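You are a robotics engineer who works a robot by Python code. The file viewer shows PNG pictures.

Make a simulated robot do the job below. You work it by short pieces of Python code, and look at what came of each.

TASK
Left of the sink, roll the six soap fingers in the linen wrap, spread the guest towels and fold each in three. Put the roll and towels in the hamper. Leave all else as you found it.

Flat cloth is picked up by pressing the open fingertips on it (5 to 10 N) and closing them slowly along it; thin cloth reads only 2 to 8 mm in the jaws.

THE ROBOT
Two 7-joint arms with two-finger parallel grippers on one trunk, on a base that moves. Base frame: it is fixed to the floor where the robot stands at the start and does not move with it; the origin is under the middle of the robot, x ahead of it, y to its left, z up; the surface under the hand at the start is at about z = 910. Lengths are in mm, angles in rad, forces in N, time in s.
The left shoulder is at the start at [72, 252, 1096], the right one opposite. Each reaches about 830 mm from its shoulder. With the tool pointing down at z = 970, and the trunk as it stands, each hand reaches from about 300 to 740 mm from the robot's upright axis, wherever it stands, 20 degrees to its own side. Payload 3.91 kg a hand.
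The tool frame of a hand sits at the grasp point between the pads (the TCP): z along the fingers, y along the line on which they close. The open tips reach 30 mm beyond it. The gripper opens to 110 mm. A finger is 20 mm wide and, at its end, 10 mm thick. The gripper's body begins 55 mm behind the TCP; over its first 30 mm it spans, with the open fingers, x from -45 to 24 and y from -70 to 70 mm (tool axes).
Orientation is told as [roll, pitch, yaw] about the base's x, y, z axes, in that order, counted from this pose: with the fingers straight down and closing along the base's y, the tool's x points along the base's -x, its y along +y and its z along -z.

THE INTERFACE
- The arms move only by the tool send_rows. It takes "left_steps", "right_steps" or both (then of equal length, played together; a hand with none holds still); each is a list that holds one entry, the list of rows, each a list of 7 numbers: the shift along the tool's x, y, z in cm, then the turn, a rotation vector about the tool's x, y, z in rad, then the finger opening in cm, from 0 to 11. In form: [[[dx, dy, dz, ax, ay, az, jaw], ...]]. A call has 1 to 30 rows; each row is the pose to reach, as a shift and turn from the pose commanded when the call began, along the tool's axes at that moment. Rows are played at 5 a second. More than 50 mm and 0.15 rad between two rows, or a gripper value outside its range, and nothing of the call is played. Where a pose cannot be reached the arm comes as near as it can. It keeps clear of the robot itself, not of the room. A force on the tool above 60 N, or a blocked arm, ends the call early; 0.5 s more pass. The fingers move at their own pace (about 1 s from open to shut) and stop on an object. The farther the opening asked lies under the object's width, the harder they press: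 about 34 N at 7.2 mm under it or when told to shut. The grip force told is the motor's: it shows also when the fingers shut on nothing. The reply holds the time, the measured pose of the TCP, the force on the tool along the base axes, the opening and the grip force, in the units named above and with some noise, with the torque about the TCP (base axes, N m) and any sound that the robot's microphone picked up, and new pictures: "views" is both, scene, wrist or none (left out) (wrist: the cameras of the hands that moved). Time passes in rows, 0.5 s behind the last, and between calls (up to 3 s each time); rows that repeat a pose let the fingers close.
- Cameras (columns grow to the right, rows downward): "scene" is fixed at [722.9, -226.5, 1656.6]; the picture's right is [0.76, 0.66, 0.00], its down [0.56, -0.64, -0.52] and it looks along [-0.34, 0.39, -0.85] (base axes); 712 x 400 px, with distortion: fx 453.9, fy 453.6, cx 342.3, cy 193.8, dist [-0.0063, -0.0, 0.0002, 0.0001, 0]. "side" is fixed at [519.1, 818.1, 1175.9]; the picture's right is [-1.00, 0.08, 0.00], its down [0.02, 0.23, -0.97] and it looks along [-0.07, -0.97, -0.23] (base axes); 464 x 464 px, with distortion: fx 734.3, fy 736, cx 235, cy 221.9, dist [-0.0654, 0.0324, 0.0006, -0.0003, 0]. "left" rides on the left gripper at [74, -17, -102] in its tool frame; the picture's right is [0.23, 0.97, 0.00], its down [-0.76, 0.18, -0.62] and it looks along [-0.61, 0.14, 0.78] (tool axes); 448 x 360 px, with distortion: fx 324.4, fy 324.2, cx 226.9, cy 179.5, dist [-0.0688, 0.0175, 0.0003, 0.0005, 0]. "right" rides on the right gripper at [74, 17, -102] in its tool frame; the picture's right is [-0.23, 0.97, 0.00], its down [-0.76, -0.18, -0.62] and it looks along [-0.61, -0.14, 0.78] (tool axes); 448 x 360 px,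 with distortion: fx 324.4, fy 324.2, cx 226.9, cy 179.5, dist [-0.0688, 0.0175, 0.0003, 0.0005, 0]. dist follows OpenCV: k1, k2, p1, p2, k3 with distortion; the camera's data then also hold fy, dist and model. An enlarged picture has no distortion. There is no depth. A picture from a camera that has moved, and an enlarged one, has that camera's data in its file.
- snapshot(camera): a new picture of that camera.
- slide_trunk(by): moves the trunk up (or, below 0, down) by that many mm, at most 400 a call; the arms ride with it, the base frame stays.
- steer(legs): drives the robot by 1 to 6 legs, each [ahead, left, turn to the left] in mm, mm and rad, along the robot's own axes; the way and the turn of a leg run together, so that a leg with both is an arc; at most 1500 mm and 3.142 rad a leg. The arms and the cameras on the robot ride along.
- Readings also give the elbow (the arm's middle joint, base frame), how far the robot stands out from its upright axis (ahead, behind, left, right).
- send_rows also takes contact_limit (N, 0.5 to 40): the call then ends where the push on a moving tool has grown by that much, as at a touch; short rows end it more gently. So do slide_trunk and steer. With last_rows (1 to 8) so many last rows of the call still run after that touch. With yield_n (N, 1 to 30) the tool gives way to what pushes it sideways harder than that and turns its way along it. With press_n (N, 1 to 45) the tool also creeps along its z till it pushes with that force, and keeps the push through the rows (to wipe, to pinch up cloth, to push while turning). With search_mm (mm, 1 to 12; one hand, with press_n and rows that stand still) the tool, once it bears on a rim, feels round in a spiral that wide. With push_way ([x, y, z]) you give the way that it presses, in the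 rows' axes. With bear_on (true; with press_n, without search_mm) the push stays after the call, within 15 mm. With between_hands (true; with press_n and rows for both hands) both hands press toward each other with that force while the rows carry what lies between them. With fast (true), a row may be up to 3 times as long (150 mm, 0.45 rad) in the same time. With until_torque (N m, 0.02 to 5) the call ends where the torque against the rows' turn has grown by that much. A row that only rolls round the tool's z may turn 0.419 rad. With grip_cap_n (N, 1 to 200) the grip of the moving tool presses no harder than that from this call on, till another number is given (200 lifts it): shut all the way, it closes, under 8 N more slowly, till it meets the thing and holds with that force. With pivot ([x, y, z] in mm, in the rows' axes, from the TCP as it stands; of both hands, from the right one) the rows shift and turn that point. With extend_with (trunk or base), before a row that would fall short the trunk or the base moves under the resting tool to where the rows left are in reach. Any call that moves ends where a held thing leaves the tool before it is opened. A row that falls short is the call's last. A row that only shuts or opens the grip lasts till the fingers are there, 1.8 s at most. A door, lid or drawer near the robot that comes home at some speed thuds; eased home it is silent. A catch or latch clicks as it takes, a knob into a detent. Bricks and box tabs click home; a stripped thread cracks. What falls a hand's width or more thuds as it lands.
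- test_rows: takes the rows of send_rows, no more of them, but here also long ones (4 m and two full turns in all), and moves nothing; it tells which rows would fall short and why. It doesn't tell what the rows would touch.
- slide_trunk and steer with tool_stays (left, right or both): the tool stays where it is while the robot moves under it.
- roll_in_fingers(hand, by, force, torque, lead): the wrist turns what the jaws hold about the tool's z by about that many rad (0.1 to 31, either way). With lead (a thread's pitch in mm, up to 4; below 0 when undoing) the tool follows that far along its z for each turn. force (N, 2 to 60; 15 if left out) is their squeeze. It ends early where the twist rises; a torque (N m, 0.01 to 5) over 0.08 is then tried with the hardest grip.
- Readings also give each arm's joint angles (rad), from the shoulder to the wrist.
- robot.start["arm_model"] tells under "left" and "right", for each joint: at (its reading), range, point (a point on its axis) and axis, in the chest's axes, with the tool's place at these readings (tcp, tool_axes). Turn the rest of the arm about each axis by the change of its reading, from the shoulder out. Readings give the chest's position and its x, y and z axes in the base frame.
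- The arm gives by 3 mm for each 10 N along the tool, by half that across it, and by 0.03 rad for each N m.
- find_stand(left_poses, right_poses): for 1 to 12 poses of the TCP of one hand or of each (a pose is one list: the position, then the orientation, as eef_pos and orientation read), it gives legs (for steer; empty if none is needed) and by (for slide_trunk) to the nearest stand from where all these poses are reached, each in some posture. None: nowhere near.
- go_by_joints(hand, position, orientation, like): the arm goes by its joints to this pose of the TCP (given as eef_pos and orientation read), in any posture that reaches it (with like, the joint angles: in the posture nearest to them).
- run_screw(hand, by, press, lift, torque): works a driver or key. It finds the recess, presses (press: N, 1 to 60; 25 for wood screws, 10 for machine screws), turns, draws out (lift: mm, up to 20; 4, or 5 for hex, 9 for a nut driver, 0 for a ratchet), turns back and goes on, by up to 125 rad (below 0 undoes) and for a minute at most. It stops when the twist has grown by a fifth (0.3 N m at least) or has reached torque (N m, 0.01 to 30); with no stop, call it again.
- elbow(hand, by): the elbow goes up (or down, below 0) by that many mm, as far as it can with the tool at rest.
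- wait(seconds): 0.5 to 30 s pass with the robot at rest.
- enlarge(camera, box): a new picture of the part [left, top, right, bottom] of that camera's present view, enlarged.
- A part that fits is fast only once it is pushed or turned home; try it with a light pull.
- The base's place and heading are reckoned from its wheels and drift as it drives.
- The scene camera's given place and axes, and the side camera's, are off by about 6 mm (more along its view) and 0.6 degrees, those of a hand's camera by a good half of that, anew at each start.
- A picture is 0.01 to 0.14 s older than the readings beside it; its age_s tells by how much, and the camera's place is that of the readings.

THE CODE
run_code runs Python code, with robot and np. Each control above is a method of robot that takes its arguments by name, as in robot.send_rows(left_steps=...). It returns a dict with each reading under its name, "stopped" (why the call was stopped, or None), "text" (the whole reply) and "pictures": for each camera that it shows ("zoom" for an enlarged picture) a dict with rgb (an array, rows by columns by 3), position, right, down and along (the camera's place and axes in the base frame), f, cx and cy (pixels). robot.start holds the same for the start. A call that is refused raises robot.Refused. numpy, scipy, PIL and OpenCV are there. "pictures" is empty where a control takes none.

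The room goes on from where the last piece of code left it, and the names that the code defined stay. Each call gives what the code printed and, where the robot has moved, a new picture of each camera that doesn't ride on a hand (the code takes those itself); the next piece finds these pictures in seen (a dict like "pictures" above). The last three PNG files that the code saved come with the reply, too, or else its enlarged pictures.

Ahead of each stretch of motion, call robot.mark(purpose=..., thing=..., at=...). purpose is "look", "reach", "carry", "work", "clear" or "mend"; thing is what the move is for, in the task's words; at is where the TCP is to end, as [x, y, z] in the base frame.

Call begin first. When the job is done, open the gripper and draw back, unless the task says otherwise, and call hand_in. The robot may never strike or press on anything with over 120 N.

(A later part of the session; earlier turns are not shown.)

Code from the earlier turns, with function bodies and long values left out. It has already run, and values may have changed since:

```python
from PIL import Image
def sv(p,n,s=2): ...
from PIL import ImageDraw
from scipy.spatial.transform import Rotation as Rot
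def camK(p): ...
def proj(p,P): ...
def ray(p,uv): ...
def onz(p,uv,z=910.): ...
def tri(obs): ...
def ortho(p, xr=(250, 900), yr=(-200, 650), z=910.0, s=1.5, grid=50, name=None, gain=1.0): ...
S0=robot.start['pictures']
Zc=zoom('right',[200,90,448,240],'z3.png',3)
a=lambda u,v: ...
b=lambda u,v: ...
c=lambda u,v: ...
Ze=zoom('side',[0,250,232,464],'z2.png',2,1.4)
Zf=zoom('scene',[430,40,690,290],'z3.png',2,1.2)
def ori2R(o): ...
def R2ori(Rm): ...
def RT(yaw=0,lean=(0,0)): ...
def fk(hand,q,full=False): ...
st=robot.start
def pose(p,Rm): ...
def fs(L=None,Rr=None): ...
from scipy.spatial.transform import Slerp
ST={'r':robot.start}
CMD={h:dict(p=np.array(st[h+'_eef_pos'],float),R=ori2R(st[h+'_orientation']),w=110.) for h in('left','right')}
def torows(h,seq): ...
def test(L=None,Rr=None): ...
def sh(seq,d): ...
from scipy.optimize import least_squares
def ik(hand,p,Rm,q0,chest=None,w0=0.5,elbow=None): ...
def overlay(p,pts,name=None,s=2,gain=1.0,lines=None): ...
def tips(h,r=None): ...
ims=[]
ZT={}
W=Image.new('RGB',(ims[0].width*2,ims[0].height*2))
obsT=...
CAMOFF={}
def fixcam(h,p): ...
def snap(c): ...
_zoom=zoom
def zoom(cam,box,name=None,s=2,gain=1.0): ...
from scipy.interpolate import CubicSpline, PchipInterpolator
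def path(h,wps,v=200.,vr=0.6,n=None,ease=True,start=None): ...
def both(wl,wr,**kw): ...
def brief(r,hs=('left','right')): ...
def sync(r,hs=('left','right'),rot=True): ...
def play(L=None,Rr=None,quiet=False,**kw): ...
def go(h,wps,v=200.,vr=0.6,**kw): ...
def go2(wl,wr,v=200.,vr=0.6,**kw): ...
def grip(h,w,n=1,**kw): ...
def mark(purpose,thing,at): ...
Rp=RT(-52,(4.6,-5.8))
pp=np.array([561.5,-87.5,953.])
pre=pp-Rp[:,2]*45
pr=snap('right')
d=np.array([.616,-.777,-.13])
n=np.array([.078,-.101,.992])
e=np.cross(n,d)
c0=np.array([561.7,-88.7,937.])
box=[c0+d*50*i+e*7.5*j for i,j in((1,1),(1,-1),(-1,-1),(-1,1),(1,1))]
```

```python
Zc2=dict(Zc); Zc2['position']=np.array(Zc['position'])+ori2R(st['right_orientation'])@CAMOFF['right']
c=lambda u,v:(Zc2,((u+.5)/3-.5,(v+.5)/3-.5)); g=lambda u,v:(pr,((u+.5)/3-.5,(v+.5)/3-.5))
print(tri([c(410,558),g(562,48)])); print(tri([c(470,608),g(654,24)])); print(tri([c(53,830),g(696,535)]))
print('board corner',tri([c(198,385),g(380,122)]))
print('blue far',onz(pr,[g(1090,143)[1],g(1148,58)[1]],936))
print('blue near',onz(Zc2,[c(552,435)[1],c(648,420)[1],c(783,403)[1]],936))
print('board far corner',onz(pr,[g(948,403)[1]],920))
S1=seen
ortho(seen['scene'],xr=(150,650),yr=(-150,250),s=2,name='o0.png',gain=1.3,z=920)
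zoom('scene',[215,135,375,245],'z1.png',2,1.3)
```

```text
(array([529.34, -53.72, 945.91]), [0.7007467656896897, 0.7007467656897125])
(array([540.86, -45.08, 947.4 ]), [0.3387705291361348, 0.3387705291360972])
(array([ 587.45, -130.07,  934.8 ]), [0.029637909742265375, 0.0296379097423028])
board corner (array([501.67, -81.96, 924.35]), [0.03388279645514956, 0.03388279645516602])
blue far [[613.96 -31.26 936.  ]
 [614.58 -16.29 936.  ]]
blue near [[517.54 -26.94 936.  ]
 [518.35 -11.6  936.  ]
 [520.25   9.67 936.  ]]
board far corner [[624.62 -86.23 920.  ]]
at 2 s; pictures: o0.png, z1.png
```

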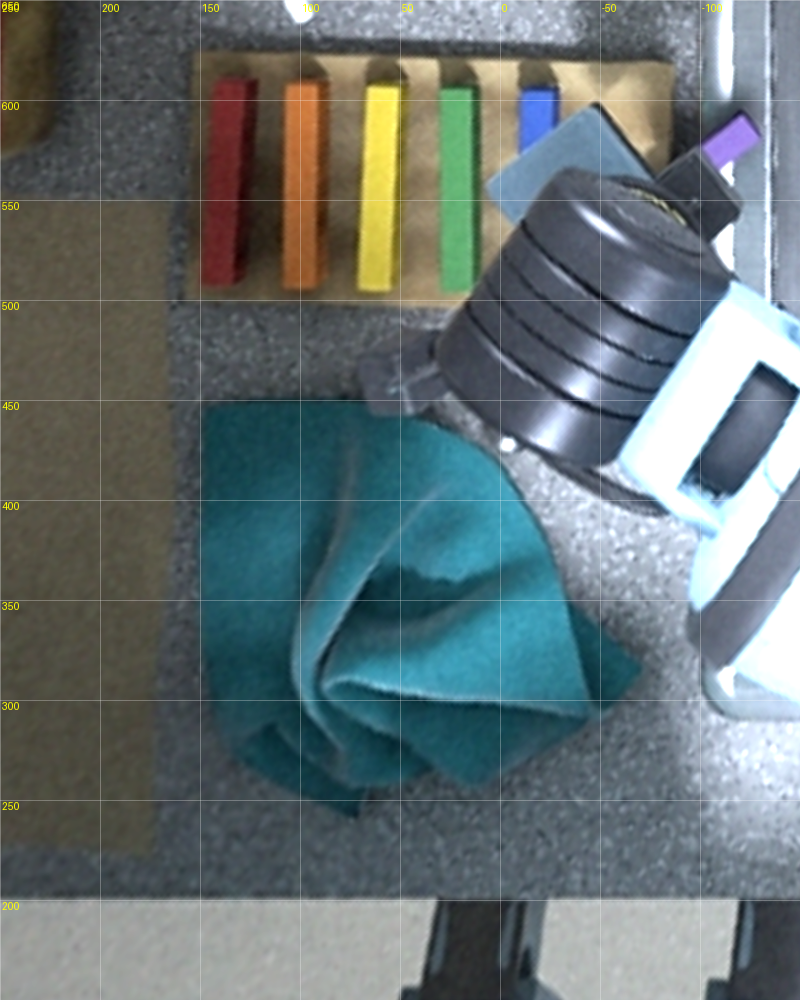

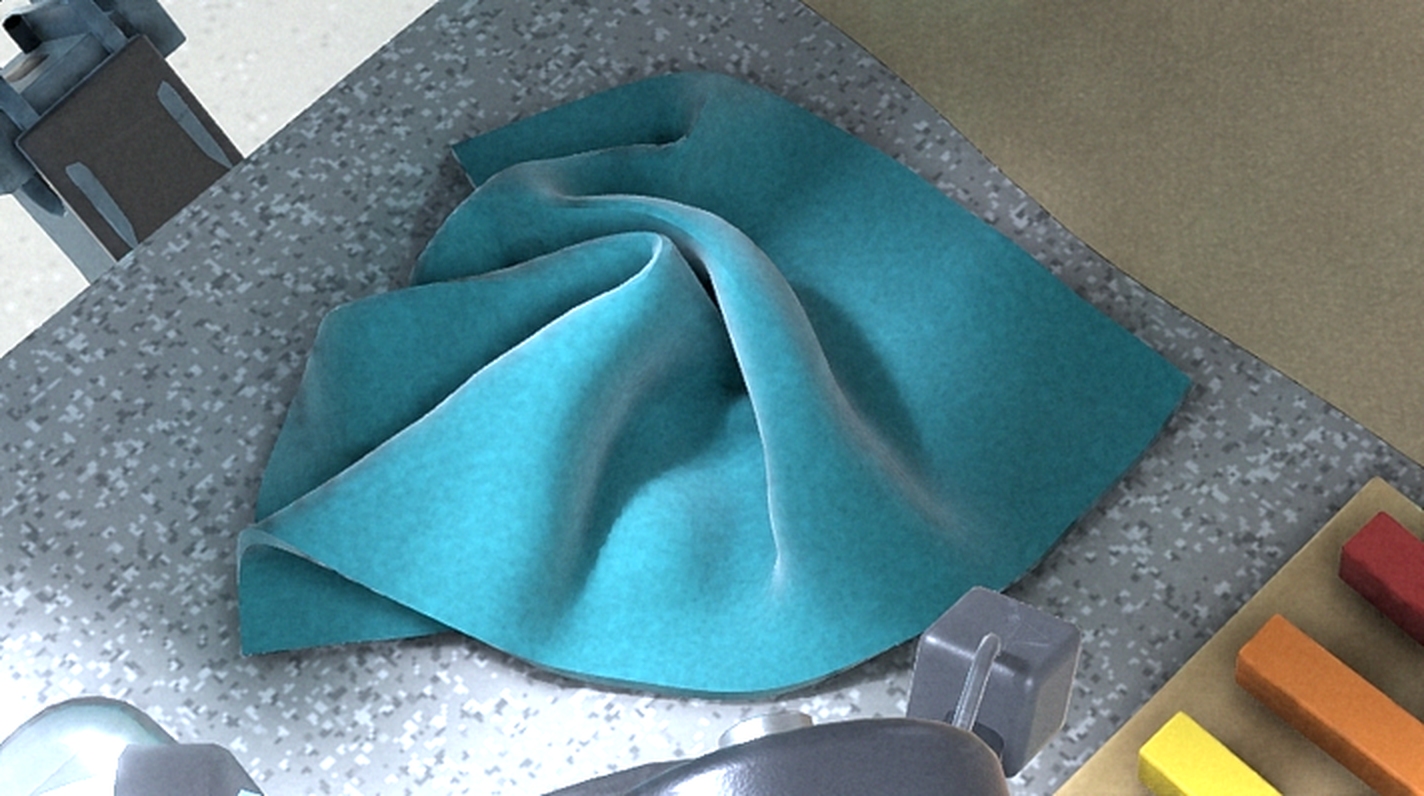

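```python
pp=np.array([565.3,-89.3,957.5])
mark('reach','purple soap finger',pp)
go('right',[(pp,Rp,38)],v=80)
r=grip('right',0,grip_cap_n=14)
if 9<r['right_width']<20:
    mark('carry','purple soap finger',(564,-56,954))
    go('right',[(pp+[0,2,18],RT(-46,(3,-4)),0),((564,-66,978),RT(-15),0),((564,-56,962),RT(-1),0)],v=120)
    r=go('right',[((564,-56,948),RT(-1),0)],v=25,contact_limit=3)
pr=snap('right'); overlay(pr,tips('right'),'z1.png',s=2)
```

```text
right p [565.0, -89.2, 957.5] o [0.0, 0.131, -0.909] F [0.0, -0.3, 0.0] w 38.9 g 0.0 q [2.27, 0.39, -1.69, 1.39, -1.28, 1.51, -1.25]
TEXT ["right joints allow a turn about the tool's z of: [4.538, -1.745]"]
right p [565.1, -89.2, 957.6] o [0.0, 0.131, -0.909] F [0.1, -0.2, 0.1] w 15.3 g 11.6 q [2.27, 0.39, -1.69, 1.39, -1.28, 1.51, -1.25]
TEXT ["right joints allow a turn about the tool's z of: [4.538, -1.745]"]
right p [564.2, -55.7, 962.1] o [-0.002, 0.003, -0.017] F [0.1, -0.1, -0.2] w 15.3 g 12.0 q [2.27, 0.27, -1.67, 1.37, -1.39, 1.56, -2.04]
TEXT ["right joints allow a turn about the tool's z of: [5.411, -0.873]"]
right p [564.1, -55.6, 956.5] o [-0.002, 0.001, -0.021] F [0.1, 0.0, -0.1] w 15.3 g 12.1 q [2.26, 0.28, -1.67, 1.37, -1.4, 1.55, -2.03]
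STOPPED stopped in row 4 (right hand): the force on the tool changed by as much as was asked; the commanded pose now lies on the row's line, as far along as the tool got
TEXT ["right joints allow a turn about the tool's z of: [5.411, -0.873]", "stopped in row 4 (right hand): the force on the tool changed by as much as was asked; the commanded pose now lies on the row's line, as far along as the tool got"]
at 8 s; pictures: scene, side, z1.png
```

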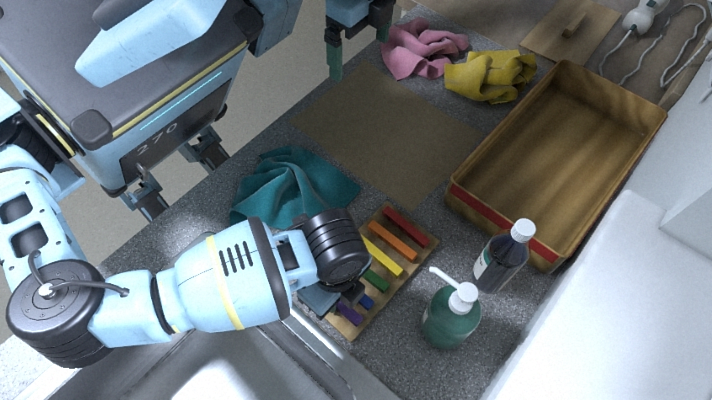

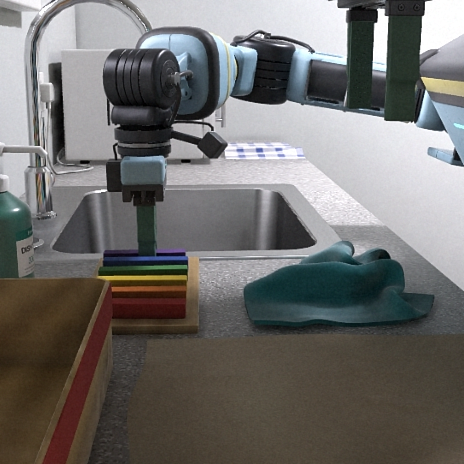

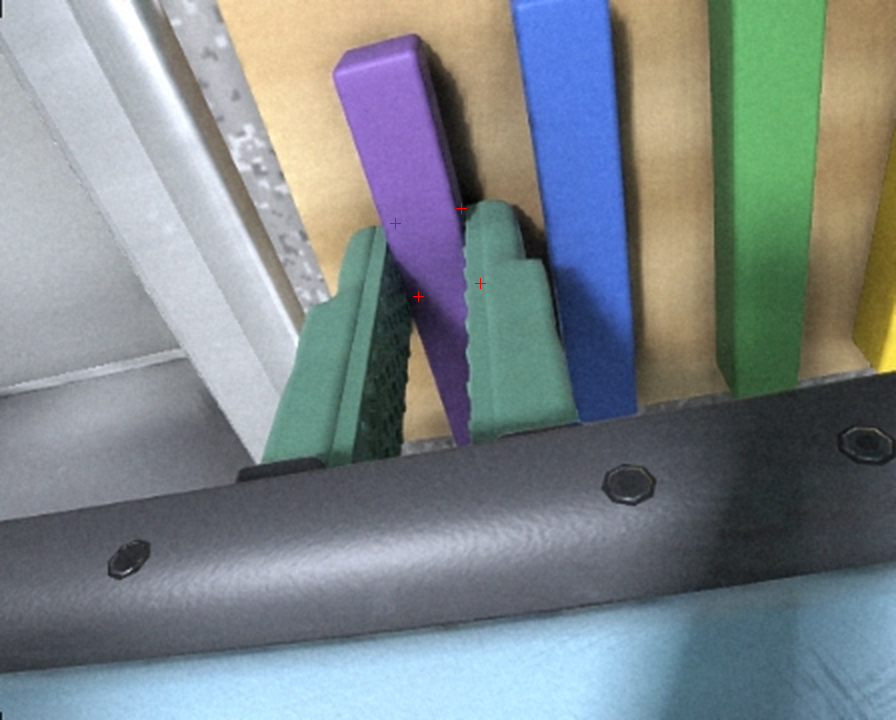

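```python
g2=lambda pts,s=2:(np.array(pts,float)+.5)/s-.5
print('green',onz(pr,g2([(727,100),(820,100),(736,395),(797,390)]),940))
print('blue',onz(pr,g2([(516,10),(610,3),(582,422),(637,413)]),940))
print('purple',onz(pr,g2([(334,73),(416,55)]),940))
print('yellow bottom',onz(pr,g2([(853,340),(893,40)]),924))
mark('reach','purple, blue and green soap fingers',(564,-18,956))
grip('right',22,quiet=True)
go('right',[((564,-55.6,976),None,22)],v=100,quiet=True)
r=go('right',[((564,-18,980),RT(-1),102)],v=100)
pr=snap('right'); 
T=tips('right').copy(); T[:,2]=926
overlay(pr,T,'z1.png',s=2)
ortho(pr,xr=(480,650),yr=(-110,120),z=940,s=4,grid=10,name='o0.png')
```

```text
green [[538.7    5.23 940.  ]
 [542.55  21.96 940.  ]
 [612.65   7.61 940.  ]
 [614.78  22.57 940.  ]]
blue [[515.21 -28.97 940.  ]
 [517.85 -13.63 940.  ]
 [612.33 -30.78 940.  ]
 [612.64 -16.89 940.  ]]
purple [[517.23 -61.84 940.  ]
 [517.99 -47.08 940.  ]]
yellow bottom [[616.46  43.66 924.  ]
 [540.3   42.9  924.  ]]
right p [563.4, -18.3, 980.5] o [0.002, 0.0, -0.021] F [0.1, -0.2, -0.1] w 101.5 g 0.1 q [2.29, 0.17, -1.64, 1.28, -1.38, 1.59, -2.02]
TEXT ["right joints allow a turn about the tool's z of: [5.411, -0.873]"]
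at 11 s; pictures: scene, side, z1.png, o0.png
```

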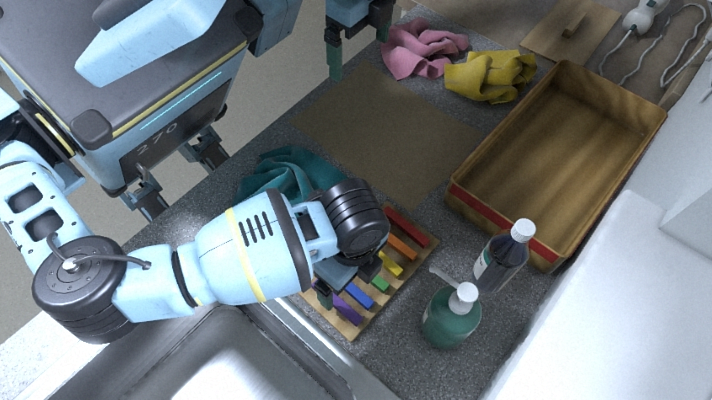

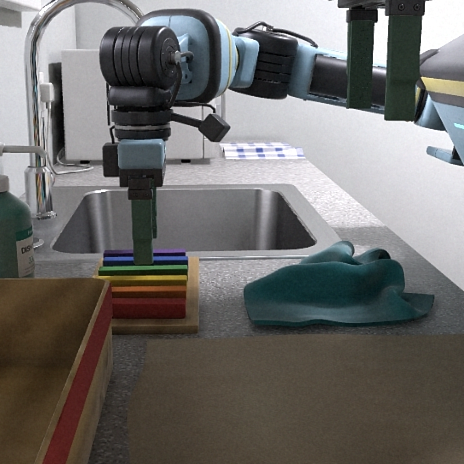

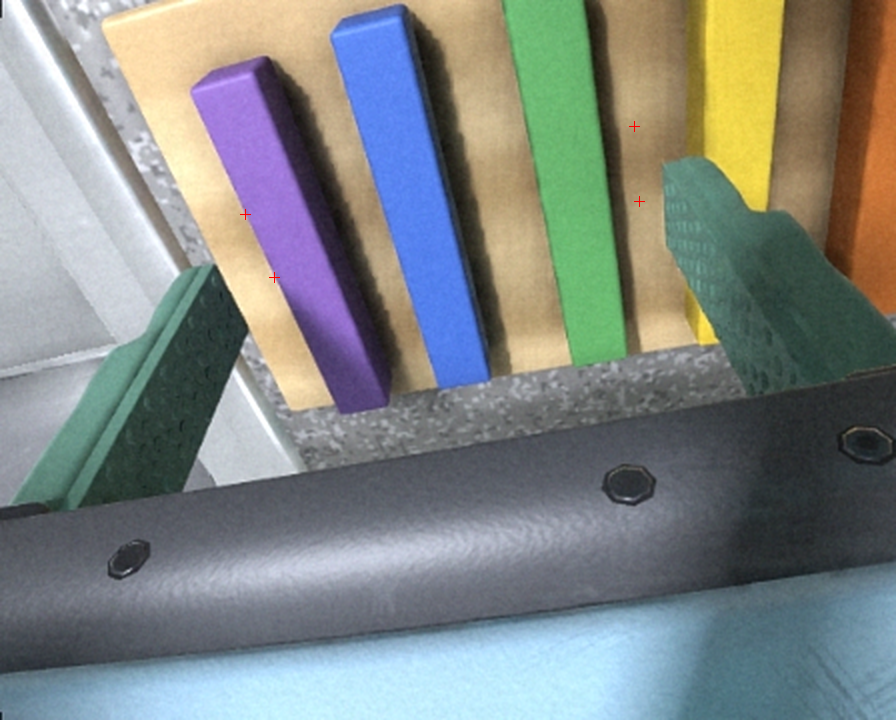

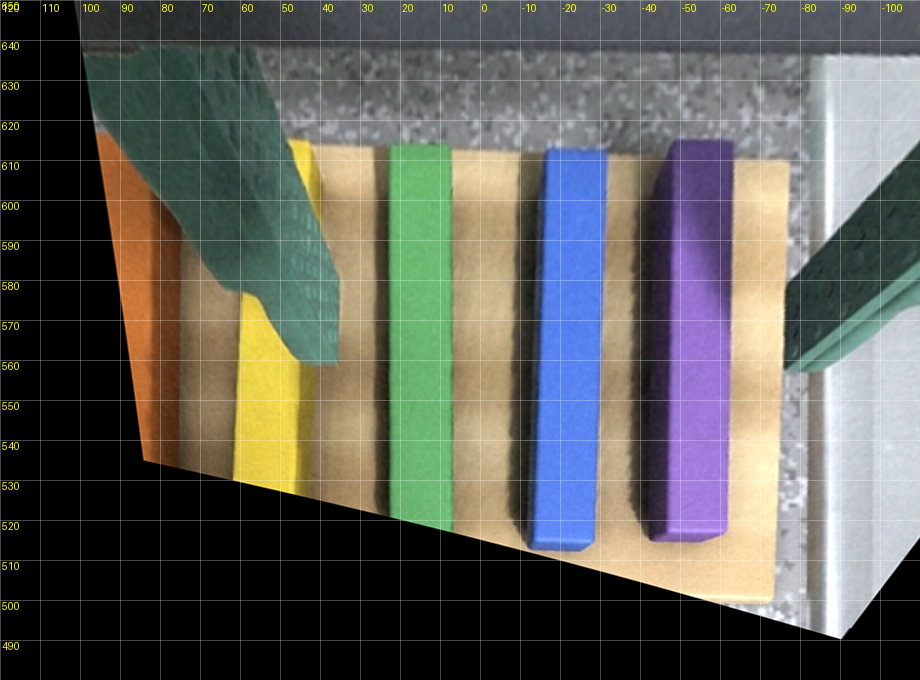

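```python
mark('reach','purple, blue and green soap fingers',(565,-20.5,956))
go('right',[((565,-20.5,968),RT(-1),98),((565,-20.5,956),RT(-1),98)],v=70)
play(Rr=[(CMD['right']['p'],CMD['right']['R'],w) for w in (88,76,64,54,46,0)],grip_cap_n=18)
r=grip('right',0,n=2)
mark('carry','purple, blue and green soap fingers',(500,0,1030))
if 40<r['right_width']<52:
    r=go('right',[((563,-20,985),RT(-1),0),((500,0,1030),RT(-25),0)],v=130)
pr=snap('right'); overlay(pr,tips('right'),'z1.png',s=2)
```

```text
right p [565.1, -21.1, 956.2] o [0.0, 0.0, -0.021] F [0.2, -0.1, -0.1] w 98.5 g 0.0 q [2.25, 0.18, -1.66, 1.29, -1.41, 1.56, -2.02]
TEXT ["right joints allow a turn about the tool's z of: [5.411, -0.873]"]
right p [564.9, -21.0, 955.9] o [0.0, 0.0, -0.021] F [0.0, -0.3, -0.1] w 47.2 g 15.1 q [2.25, 0.18, -1.66, 1.3, -1.41, 1.56, -2.01]
TEXT ["right joints allow a turn about the tool's z of: [5.411, -0.873]"]
right p [564.9, -21.0, 955.9] o [0.0, 0.0, -0.021] F [0.0, -0.1, -0.2] w 47.2 g 15.2 q [2.25, 0.18, -1.66, 1.3, -1.41, 1.56, -2.01]
TEXT ["right joints allow a turn about the tool's z of: [5.411, -0.873]"]
right p [499.9, -0.0, 1029.7] o [-0.005, -0.001, -0.44] F [0.2, -0.1, -1.0] w 47.2 g 15.3 q [2.41, 0.19, -1.61, 1.48, -1.27, 1.62, -1.41]
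TEXT ["right joints allow a turn about the tool's z of: [4.712, -1.571]"]
at 24 s; pictures: scene, side, z1.png
```

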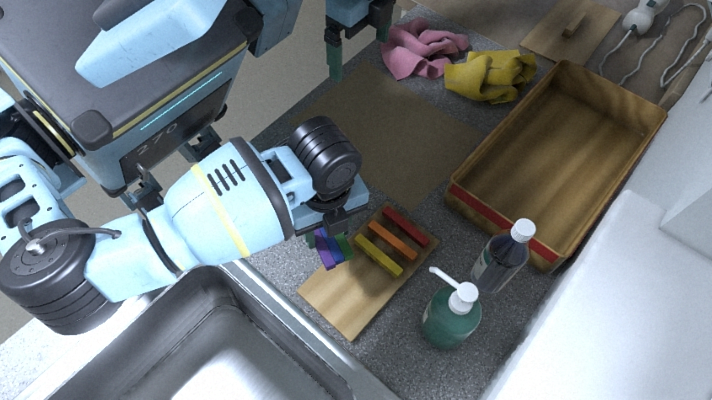

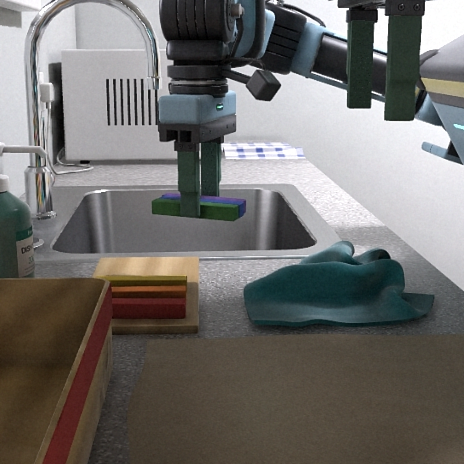

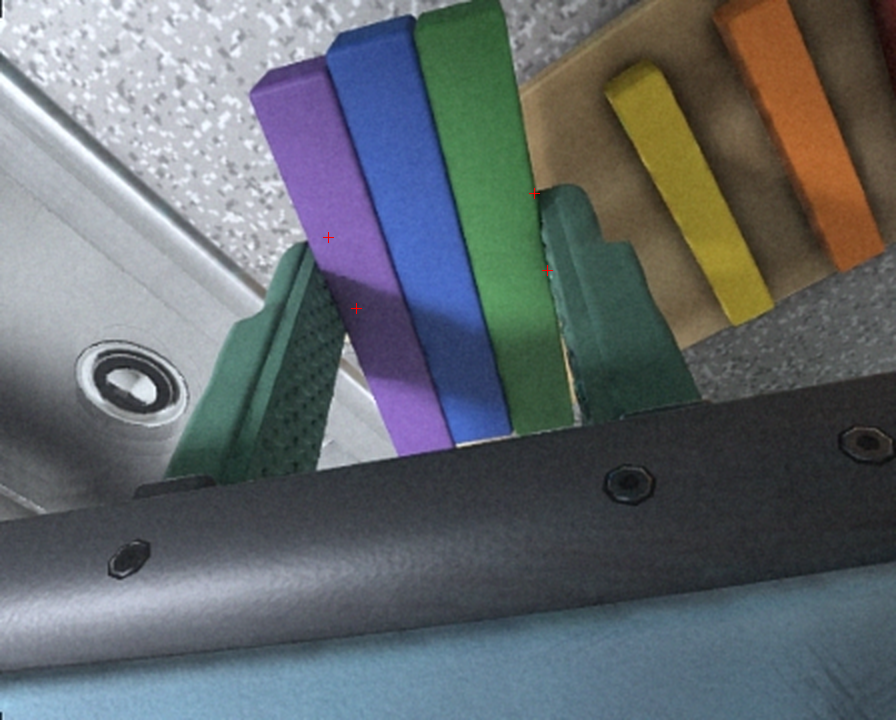

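```python
mark('carry','purple, blue and green soap fingers',(438,298,948))
r=robot.steer(legs=[[-65,285,0]]); sync(r); brief(r); print(r['robot x, y, heading'],r['chest position'])
r=go('right',[((438,298,975),RT(-90),0)],v=150,vr=0.7)
pr=snap('right'); pl=snap('left')
overlay(pr,tips('right'),'z1.png',s=2); overlay(pl,None,'z2.png',s=2)
ortho(pr,xr=(200,650),yr=(0,450),z=914,s=2,name='o0.png')
```

```text
left p [295.5, 521.8, 1155.1] o [0.0, 0.005, 0.004] F [0.0, 0.0, -0.2] w 110.0 g 0.0 q [0.12, 2.29, 1.01, 2.05, 2.36, -1.63, 1.0]
right p [432.9, 281.7, 1029.9] o [-0.004, -0.001, -0.44] F [0.0, 0.1, -1.0] w 47.2 g 15.4 q [2.41, 0.19, -1.61, 1.48, -1.27, 1.62, -1.41]
[-67.1, 282.4, -0.004] [-12.8, 282.5, 1105.5]
right p [438.7, 298.1, 974.3] o [-0.003, 0.0, -1.571] F [0.1, 0.1, -0.8] w 47.2 g 15.4 q [2.39, 0.14, -1.75, 1.47, -1.26, 1.47, -0.28]
TEXT ["right joints allow a turn about the tool's z of: [3.665, -2.618]"]
at 41 s; pictures: scene, side, z1.png, z2.png, o0.png
```

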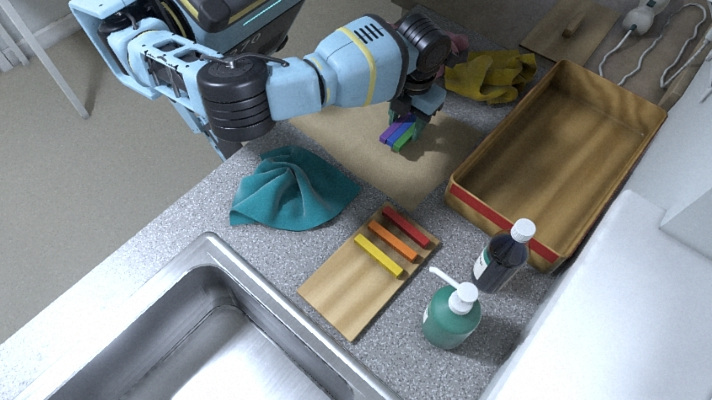

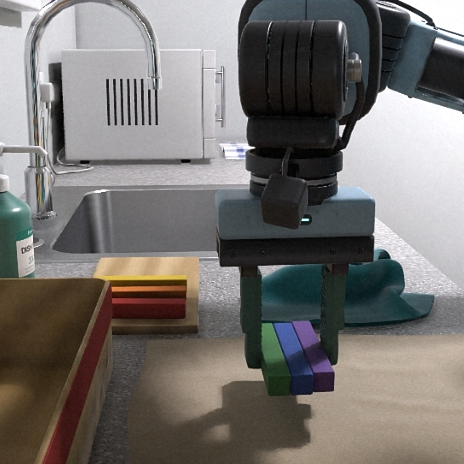

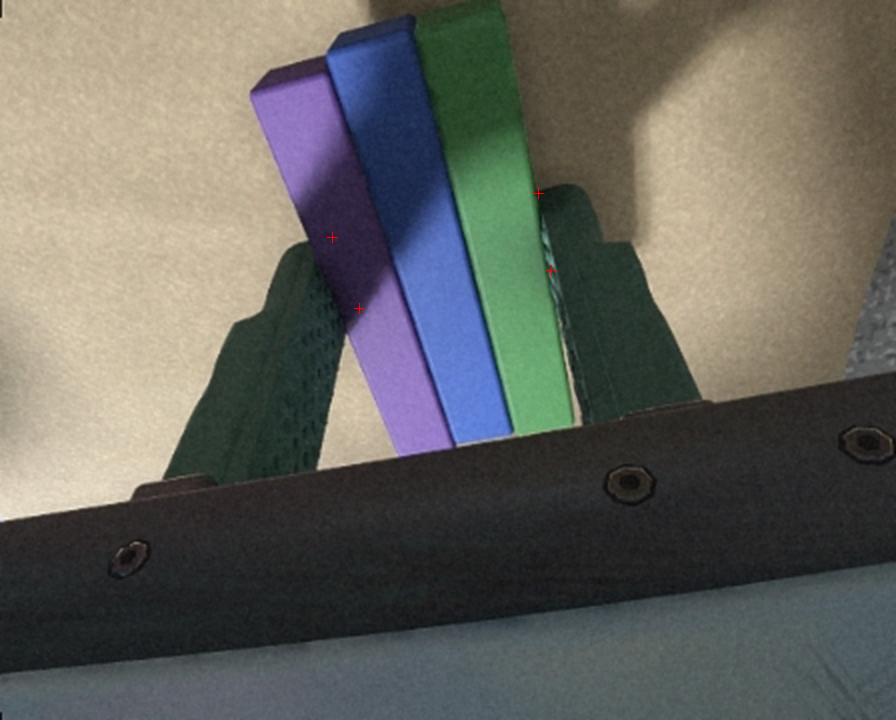

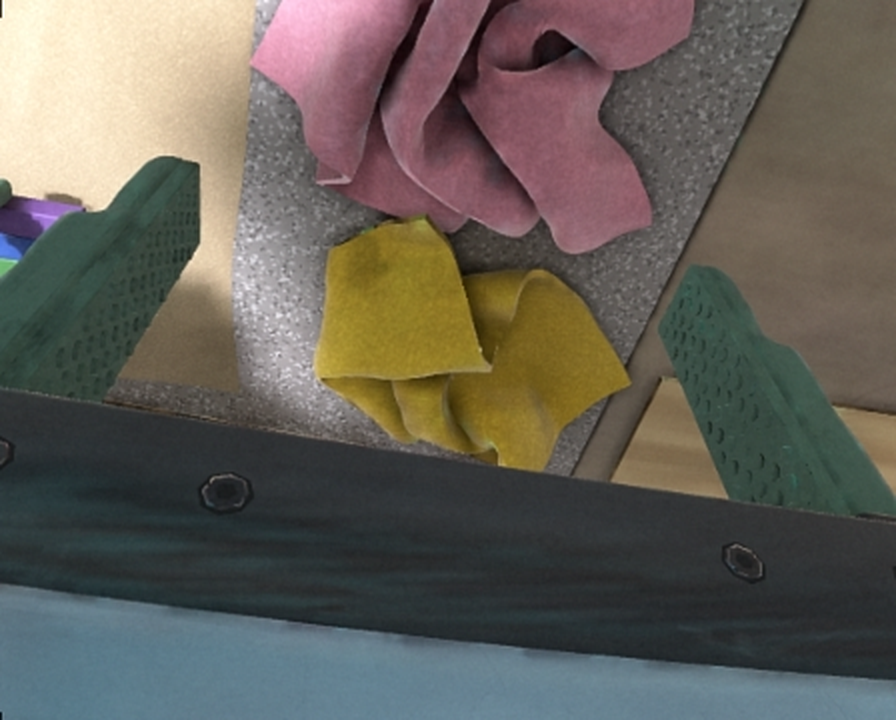

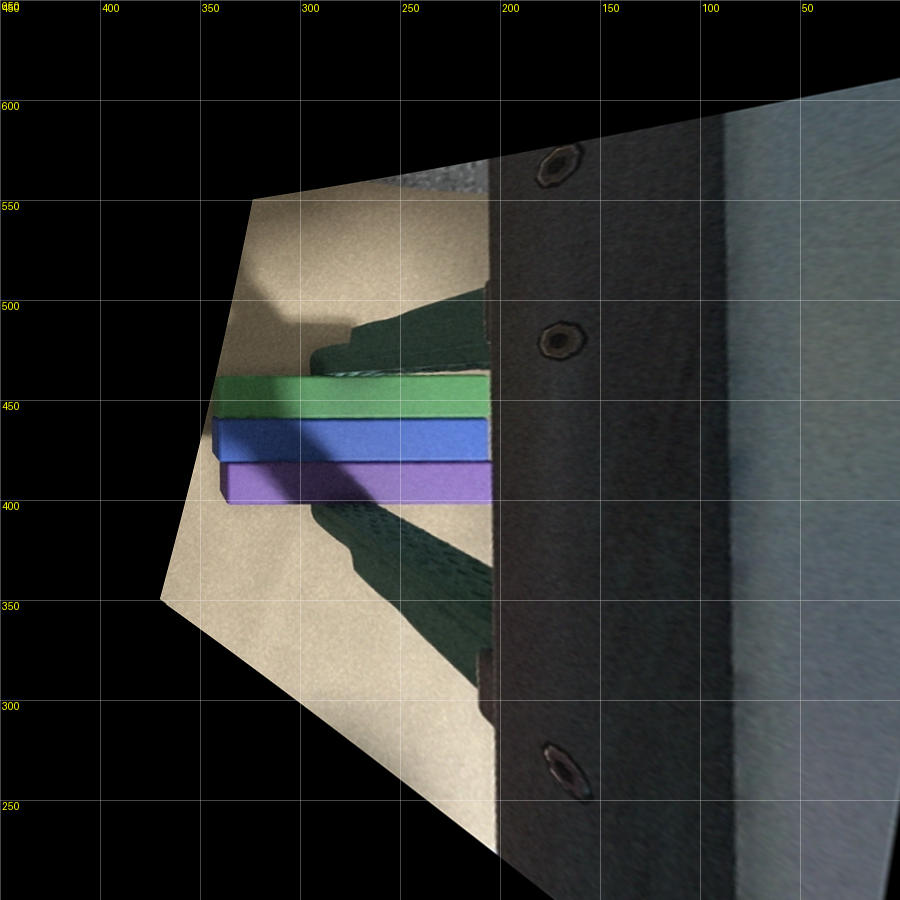

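```python
ortho(pl,xr=(200,650),yr=(250,750),z=914,s=2,name='o0.png')
mark('carry','purple, blue and green soap fingers',(441,298,947))
go('right',[((441,298,953),RT(-90),0)],v=80,quiet=True)
r=go('right',[((441,298,938),RT(-90),0)],v=25,contact_limit=2.5)
P1=np.array(r['right_eef_pos'])
if r['stopped']:
    mark('reach','red, orange and yellow soap fingers',(566,91,985))
    grip('right',58,quiet=True)
    r=go('right',[((441,298,985),RT(-88),60),((500,200,1025),RT(-45),90),((566,92,985),RT(-2.5),108)],v=200,vr=0.7)
    pr=snap('right'); T=tips('right').copy(); T[:,2]=926
    overlay(pr,T,'z1.png',s=2)
    ortho(pr,xr=(480,650),yr=(0,200),z=940,s=4,grid=10,name='o1.png')
```

```text
right p [441.8, 297.4, 946.9] o [-0.003, 0.002, -1.569] F [0.3, 0.0, 0.5] w 47.2 g 15.4 q [2.35, 0.14, -1.78, 1.47, -1.3, 1.43, -0.28]
STOPPED stopped in row 4 (right hand): the force on the tool changed by as much as was asked; the commanded pose now lies on the row's line, as far along as the tool got
TEXT ["right joints allow a turn about the tool's z of: [3.665, -2.618]", "stopped in row 4 (right hand): the force on the tool changed by as much as was asked; the commanded pose now lies on the row's line, as far along as the tool got"]
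right p [565.9, 92.2, 984.7] o [0.002, 0.007, -0.046] F [0.1, 0.0, -0.2] w 106.0 g 0.0 q [2.28, 0.44, -1.65, 1.14, -1.41, 1.64, -2.39]
TEXT ["right joints allow a turn about the tool's z of: [5.411, -0.524]"]
at 49 s; pictures: scene, side, o0.png, z1.png, o1.png
```

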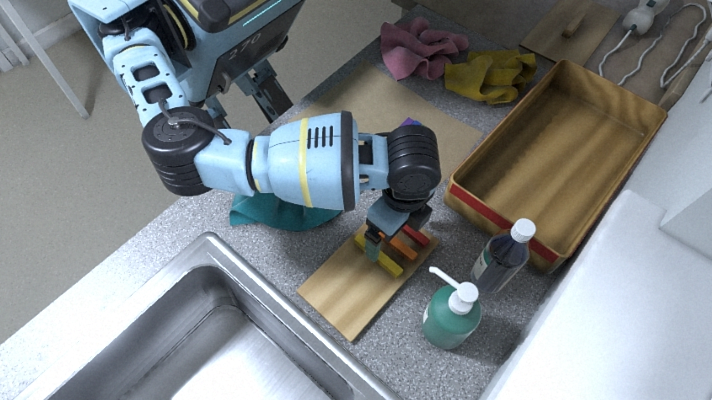

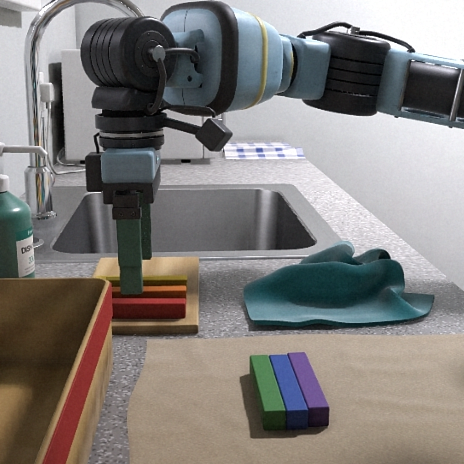

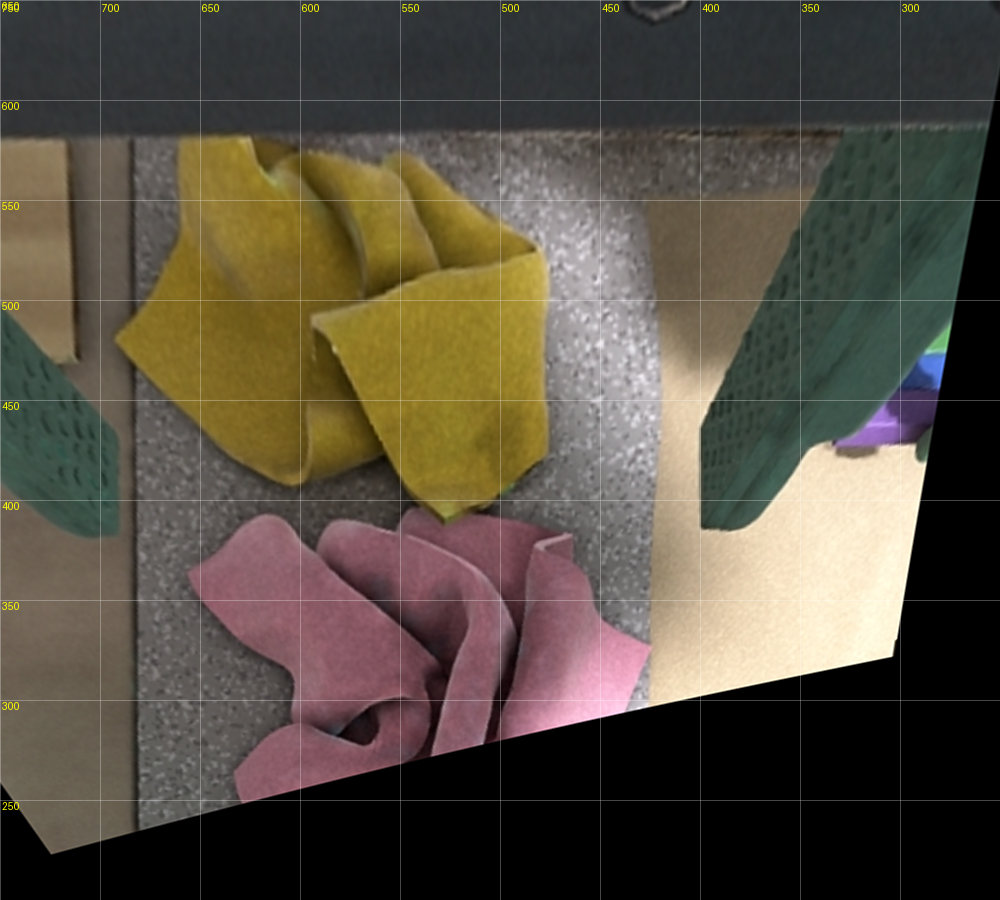

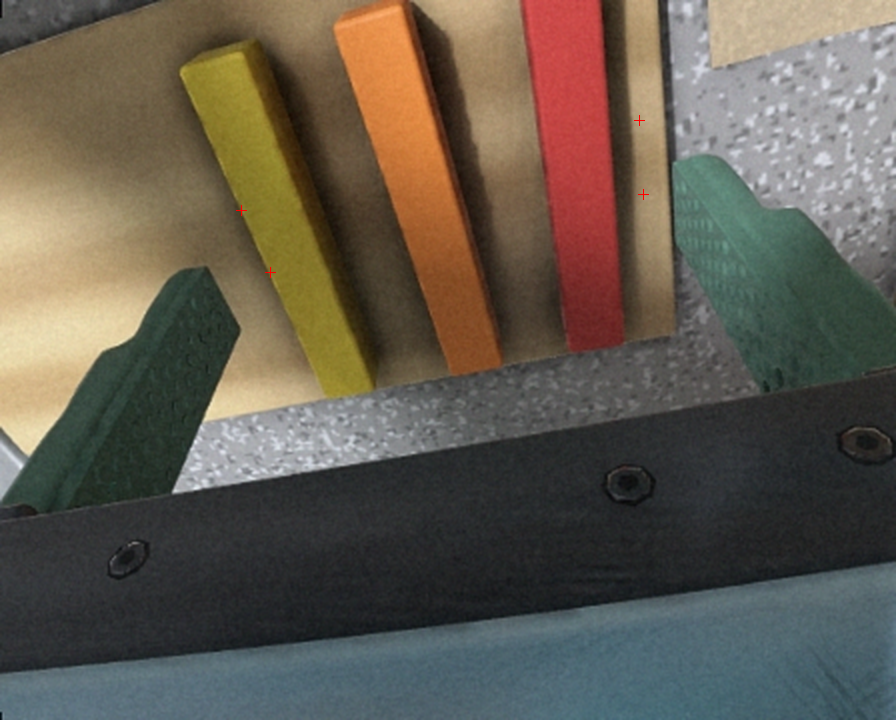

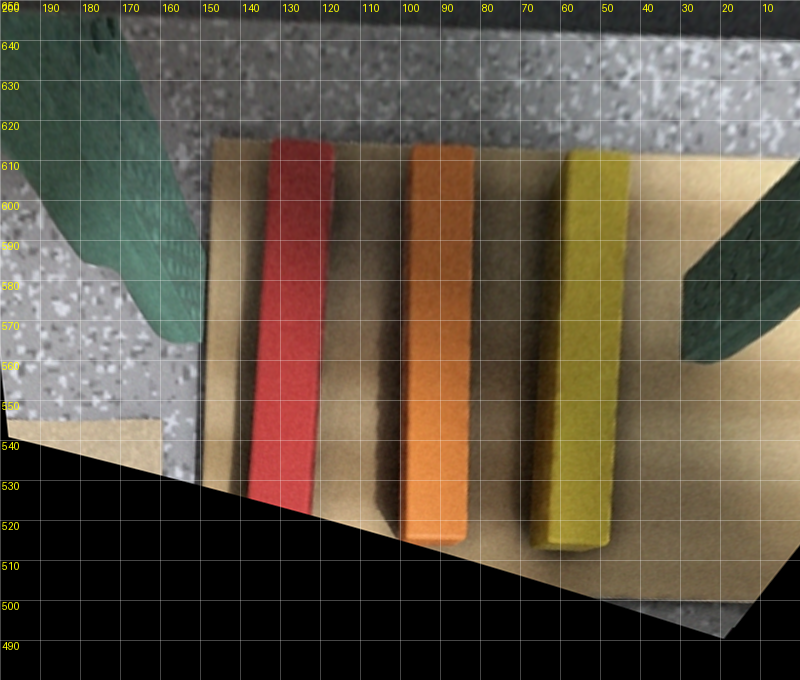

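```python
mark('reach','red, orange and yellow soap fingers',(565,90.3,956.5))
go('right',[((565,90.3,968),RT(-2),108),((565,90.3,956.5),RT(-2),108)],v=80,quiet=True)
r=play(Rr=[(CMD['right']['p'],CMD['right']['R'],w) for w in (94,80,66,54,46,0)],grip_cap_n=18)
if 44<r['right_width']<51:
    mark('carry','red, orange and yellow soap fingers',(441,298,963))
    r=go('right',[((562,95,990),RT(-5),0),((490,200,1015),RT(-50),0),((442,296,990),RT(-88),0),((441.3,298,970),RT(-90),0)],v=160,vr=0.7)
    pr=snap('right'); overlay(pr,None,'z1.png',s=2)
    zoom('side',[220,310,360,450],'z2.png',2,1.2)
```

```text
right p [565.0, 90.8, 956.6] o [-0.002, 0.002, -0.037] F [0.1, 0.3, -0.3] w 47.2 g 15.7 q [2.24, 0.45, -1.66, 1.18, -1.44, 1.6, -2.39]
TEXT ["right joints allow a turn about the tool's z of: [5.411, -0.524]"]
right p [440.8, 297.8, 969.3] o [0.002, 0.004, -1.569] F [0.4, 0.2, -0.9] w 47.2 g 14.8 q [2.37, 0.14, -1.74, 1.47, -1.29, 1.48, -0.28]
TEXT ["right joints allow a turn about the tool's z of: [3.665, -2.618]"]
at 65 s; pictures: scene, side, z1.png, z2.png
```

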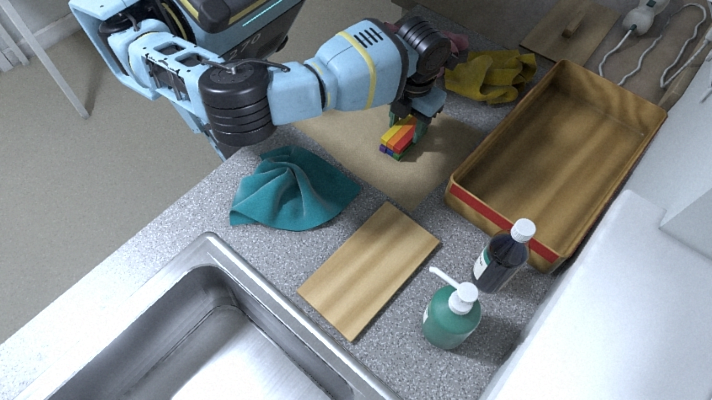

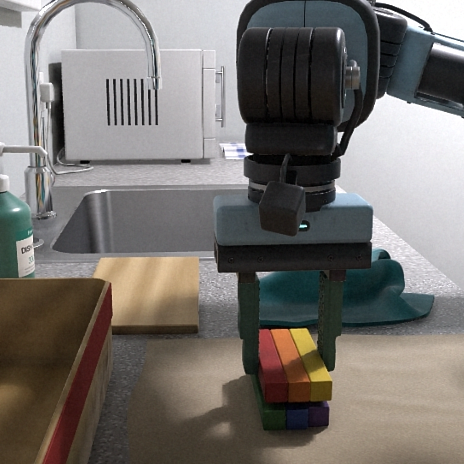

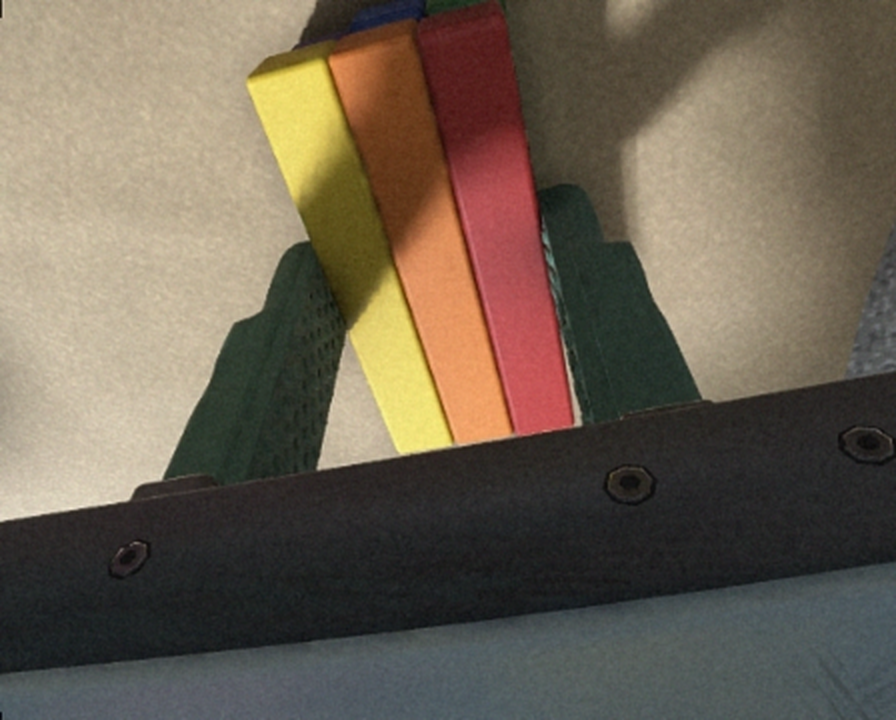

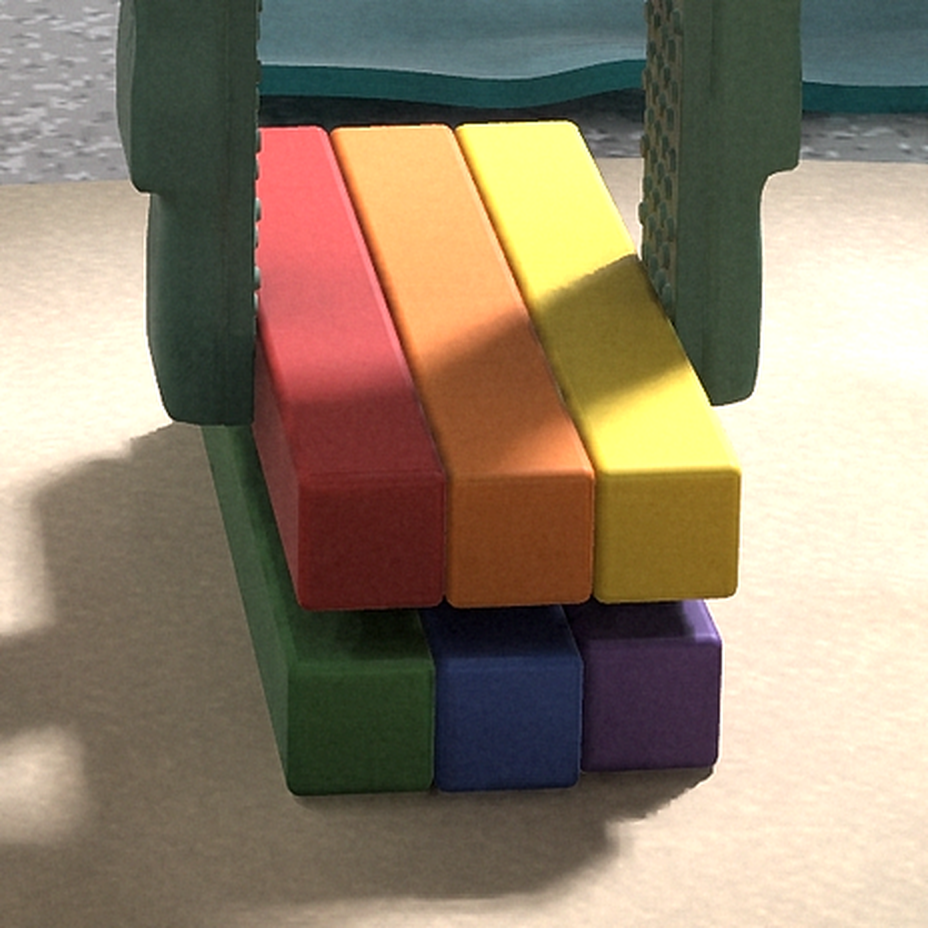

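```python
mark('carry','red, orange and yellow soap fingers',(441.3,298,963))
r=go('right',[((441.5,298,955),RT(-90),0)],v=25,contact_limit=2.5)
mark('reach','linen wrap',(532,208,985))
grip('right',58,quiet=True)
r=go('right',[((441.5,297,990),RT(-90),60),((490,250,1010),RT(-90),45),((532,208,985),RT(-90),26)],v=150)
e=lambda u,v:(Ze,((u+.5)/2-.5,(v+.5)/2-.5)); f_=lambda u,v:(Zf,((u+.5)/2-.5,(v+.5)/2-.5))
print('rim corner',tri([e(425,178),f_(583,442)]))
for zt in (980,985,990): print(zt,onz(Zf,[f_(*q)[1] for q in [(580,440),(930,63),(1270,238),(945,690),(760,237)]],zt).round(0).tolist(), onz(Ze,[e(*q)[1] for q in [(447,192),(168,926),(100,177)]],zt).round(0).tolist())
print('bottom',onz(Zf,[f_(*q)[1] for q in [(560,520),(890,745),(900,150),(1195,300)]],912).round(0).tolist())
rr=ST['r']; CH=(np.array(rr['chest axes']).T,np.array(rr['chest position']))
for yw in (-90,90):
    print(yw,ik('left',(532,388,1000),RT(yw),np.array([2.45,.35,-1.75,1.4,1.9,-1.5,1.0+np.radians(yw)]),chest=CH,elbow=1200))
pr=snap('right'); ortho(pr,xr=(400,650),yr=(100,350),z=915,s=3,grid=10,name='o0.png')
```

```text
right p [440.5, 298.3, 963.3] o [0.002, 0.004, -1.567] F [0.3, 0.5, -0.3] w 47.2 g 15.1 q [2.36, 0.14, -1.74, 1.48, -1.3, 1.47, -0.28]
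STOPPED stopped in row 4 (right hand): the force on the tool changed by as much as was asked; the commanded pose now lies on the row's line, as far along as the tool got
TEXT ["right joints allow a turn about the tool's z of: [3.665, -2.618]", "stopped in row 4 (right hand): the force on the tool changed by as much as was asked; the commanded pose now lies on the row's line, as far along as the tool got"]
right p [531.7, 207.4, 984.7] o [0.002, 0.005, -1.571] F [0.1, 0.2, 0.0] w 28.2 g 0.2 q [2.34, 0.25, -1.73, 1.2, -1.32, 1.56, -0.63]
TEXT ["right joints allow a turn about the tool's z of: [3.84, -2.269]"]
rim corner (array([581.8 , 229.38, 991.1 ]), [1.1962441516857747, 1.1962441516858524])
980 [[576.0, 237.0, 980.0], [584.0, 646.0, 980.0], [814.0, 641.0, 980.0], [802.0, 231.0, 980.0], [576.0, 435.0, 980.0]] [[581.0, 205.0, 980.0], [589.0, 495.0, 980.0], [659.0, 188.0, 980.0]]
985 [[577.0, 234.0, 985.0], [585.0, 639.0, 985.0], [814.0, 635.0, 985.0], [801.0, 228.0, 985.0], [577.0, 431.0, 985.0]] [[579.0, 221.0, 985.0], [587.0, 503.0, 985.0], [655.0, 205.0, 985.0]]
990 [[578.0, 230.0, 990.0], [586.0, 633.0, 990.0], [813.0, 628.0, 990.0], [801.0, 224.0, 990.0], [578.0, 426.0, 990.0]] [[578.0, 237.0, 990.0], [585.0, 512.0, 990.0], [652.0, 221.0, 990.0]]
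bottom [[585.0, 228.0, 912.0], [802.0, 227.0, 912.0], [595.0, 638.0, 912.0], [806.0, 642.0, 912.0]]
-90 (array([ 2.45,  0.3 , -1.88,  1.25,  1.96, -1.5 , -0.69]), np.float64(0.000696906927382434), array([ 313.96,  606.18, 1199.86]))
90 (array([ 2.45,  0.3 , -1.88,  1.25,  1.96, -1.5 ,  2.45]), np.float64(0.0006957065877944976), array([ 313.94,  606.27, 1199.86]))
at 70 s; pictures: scene, side, o0.png
```

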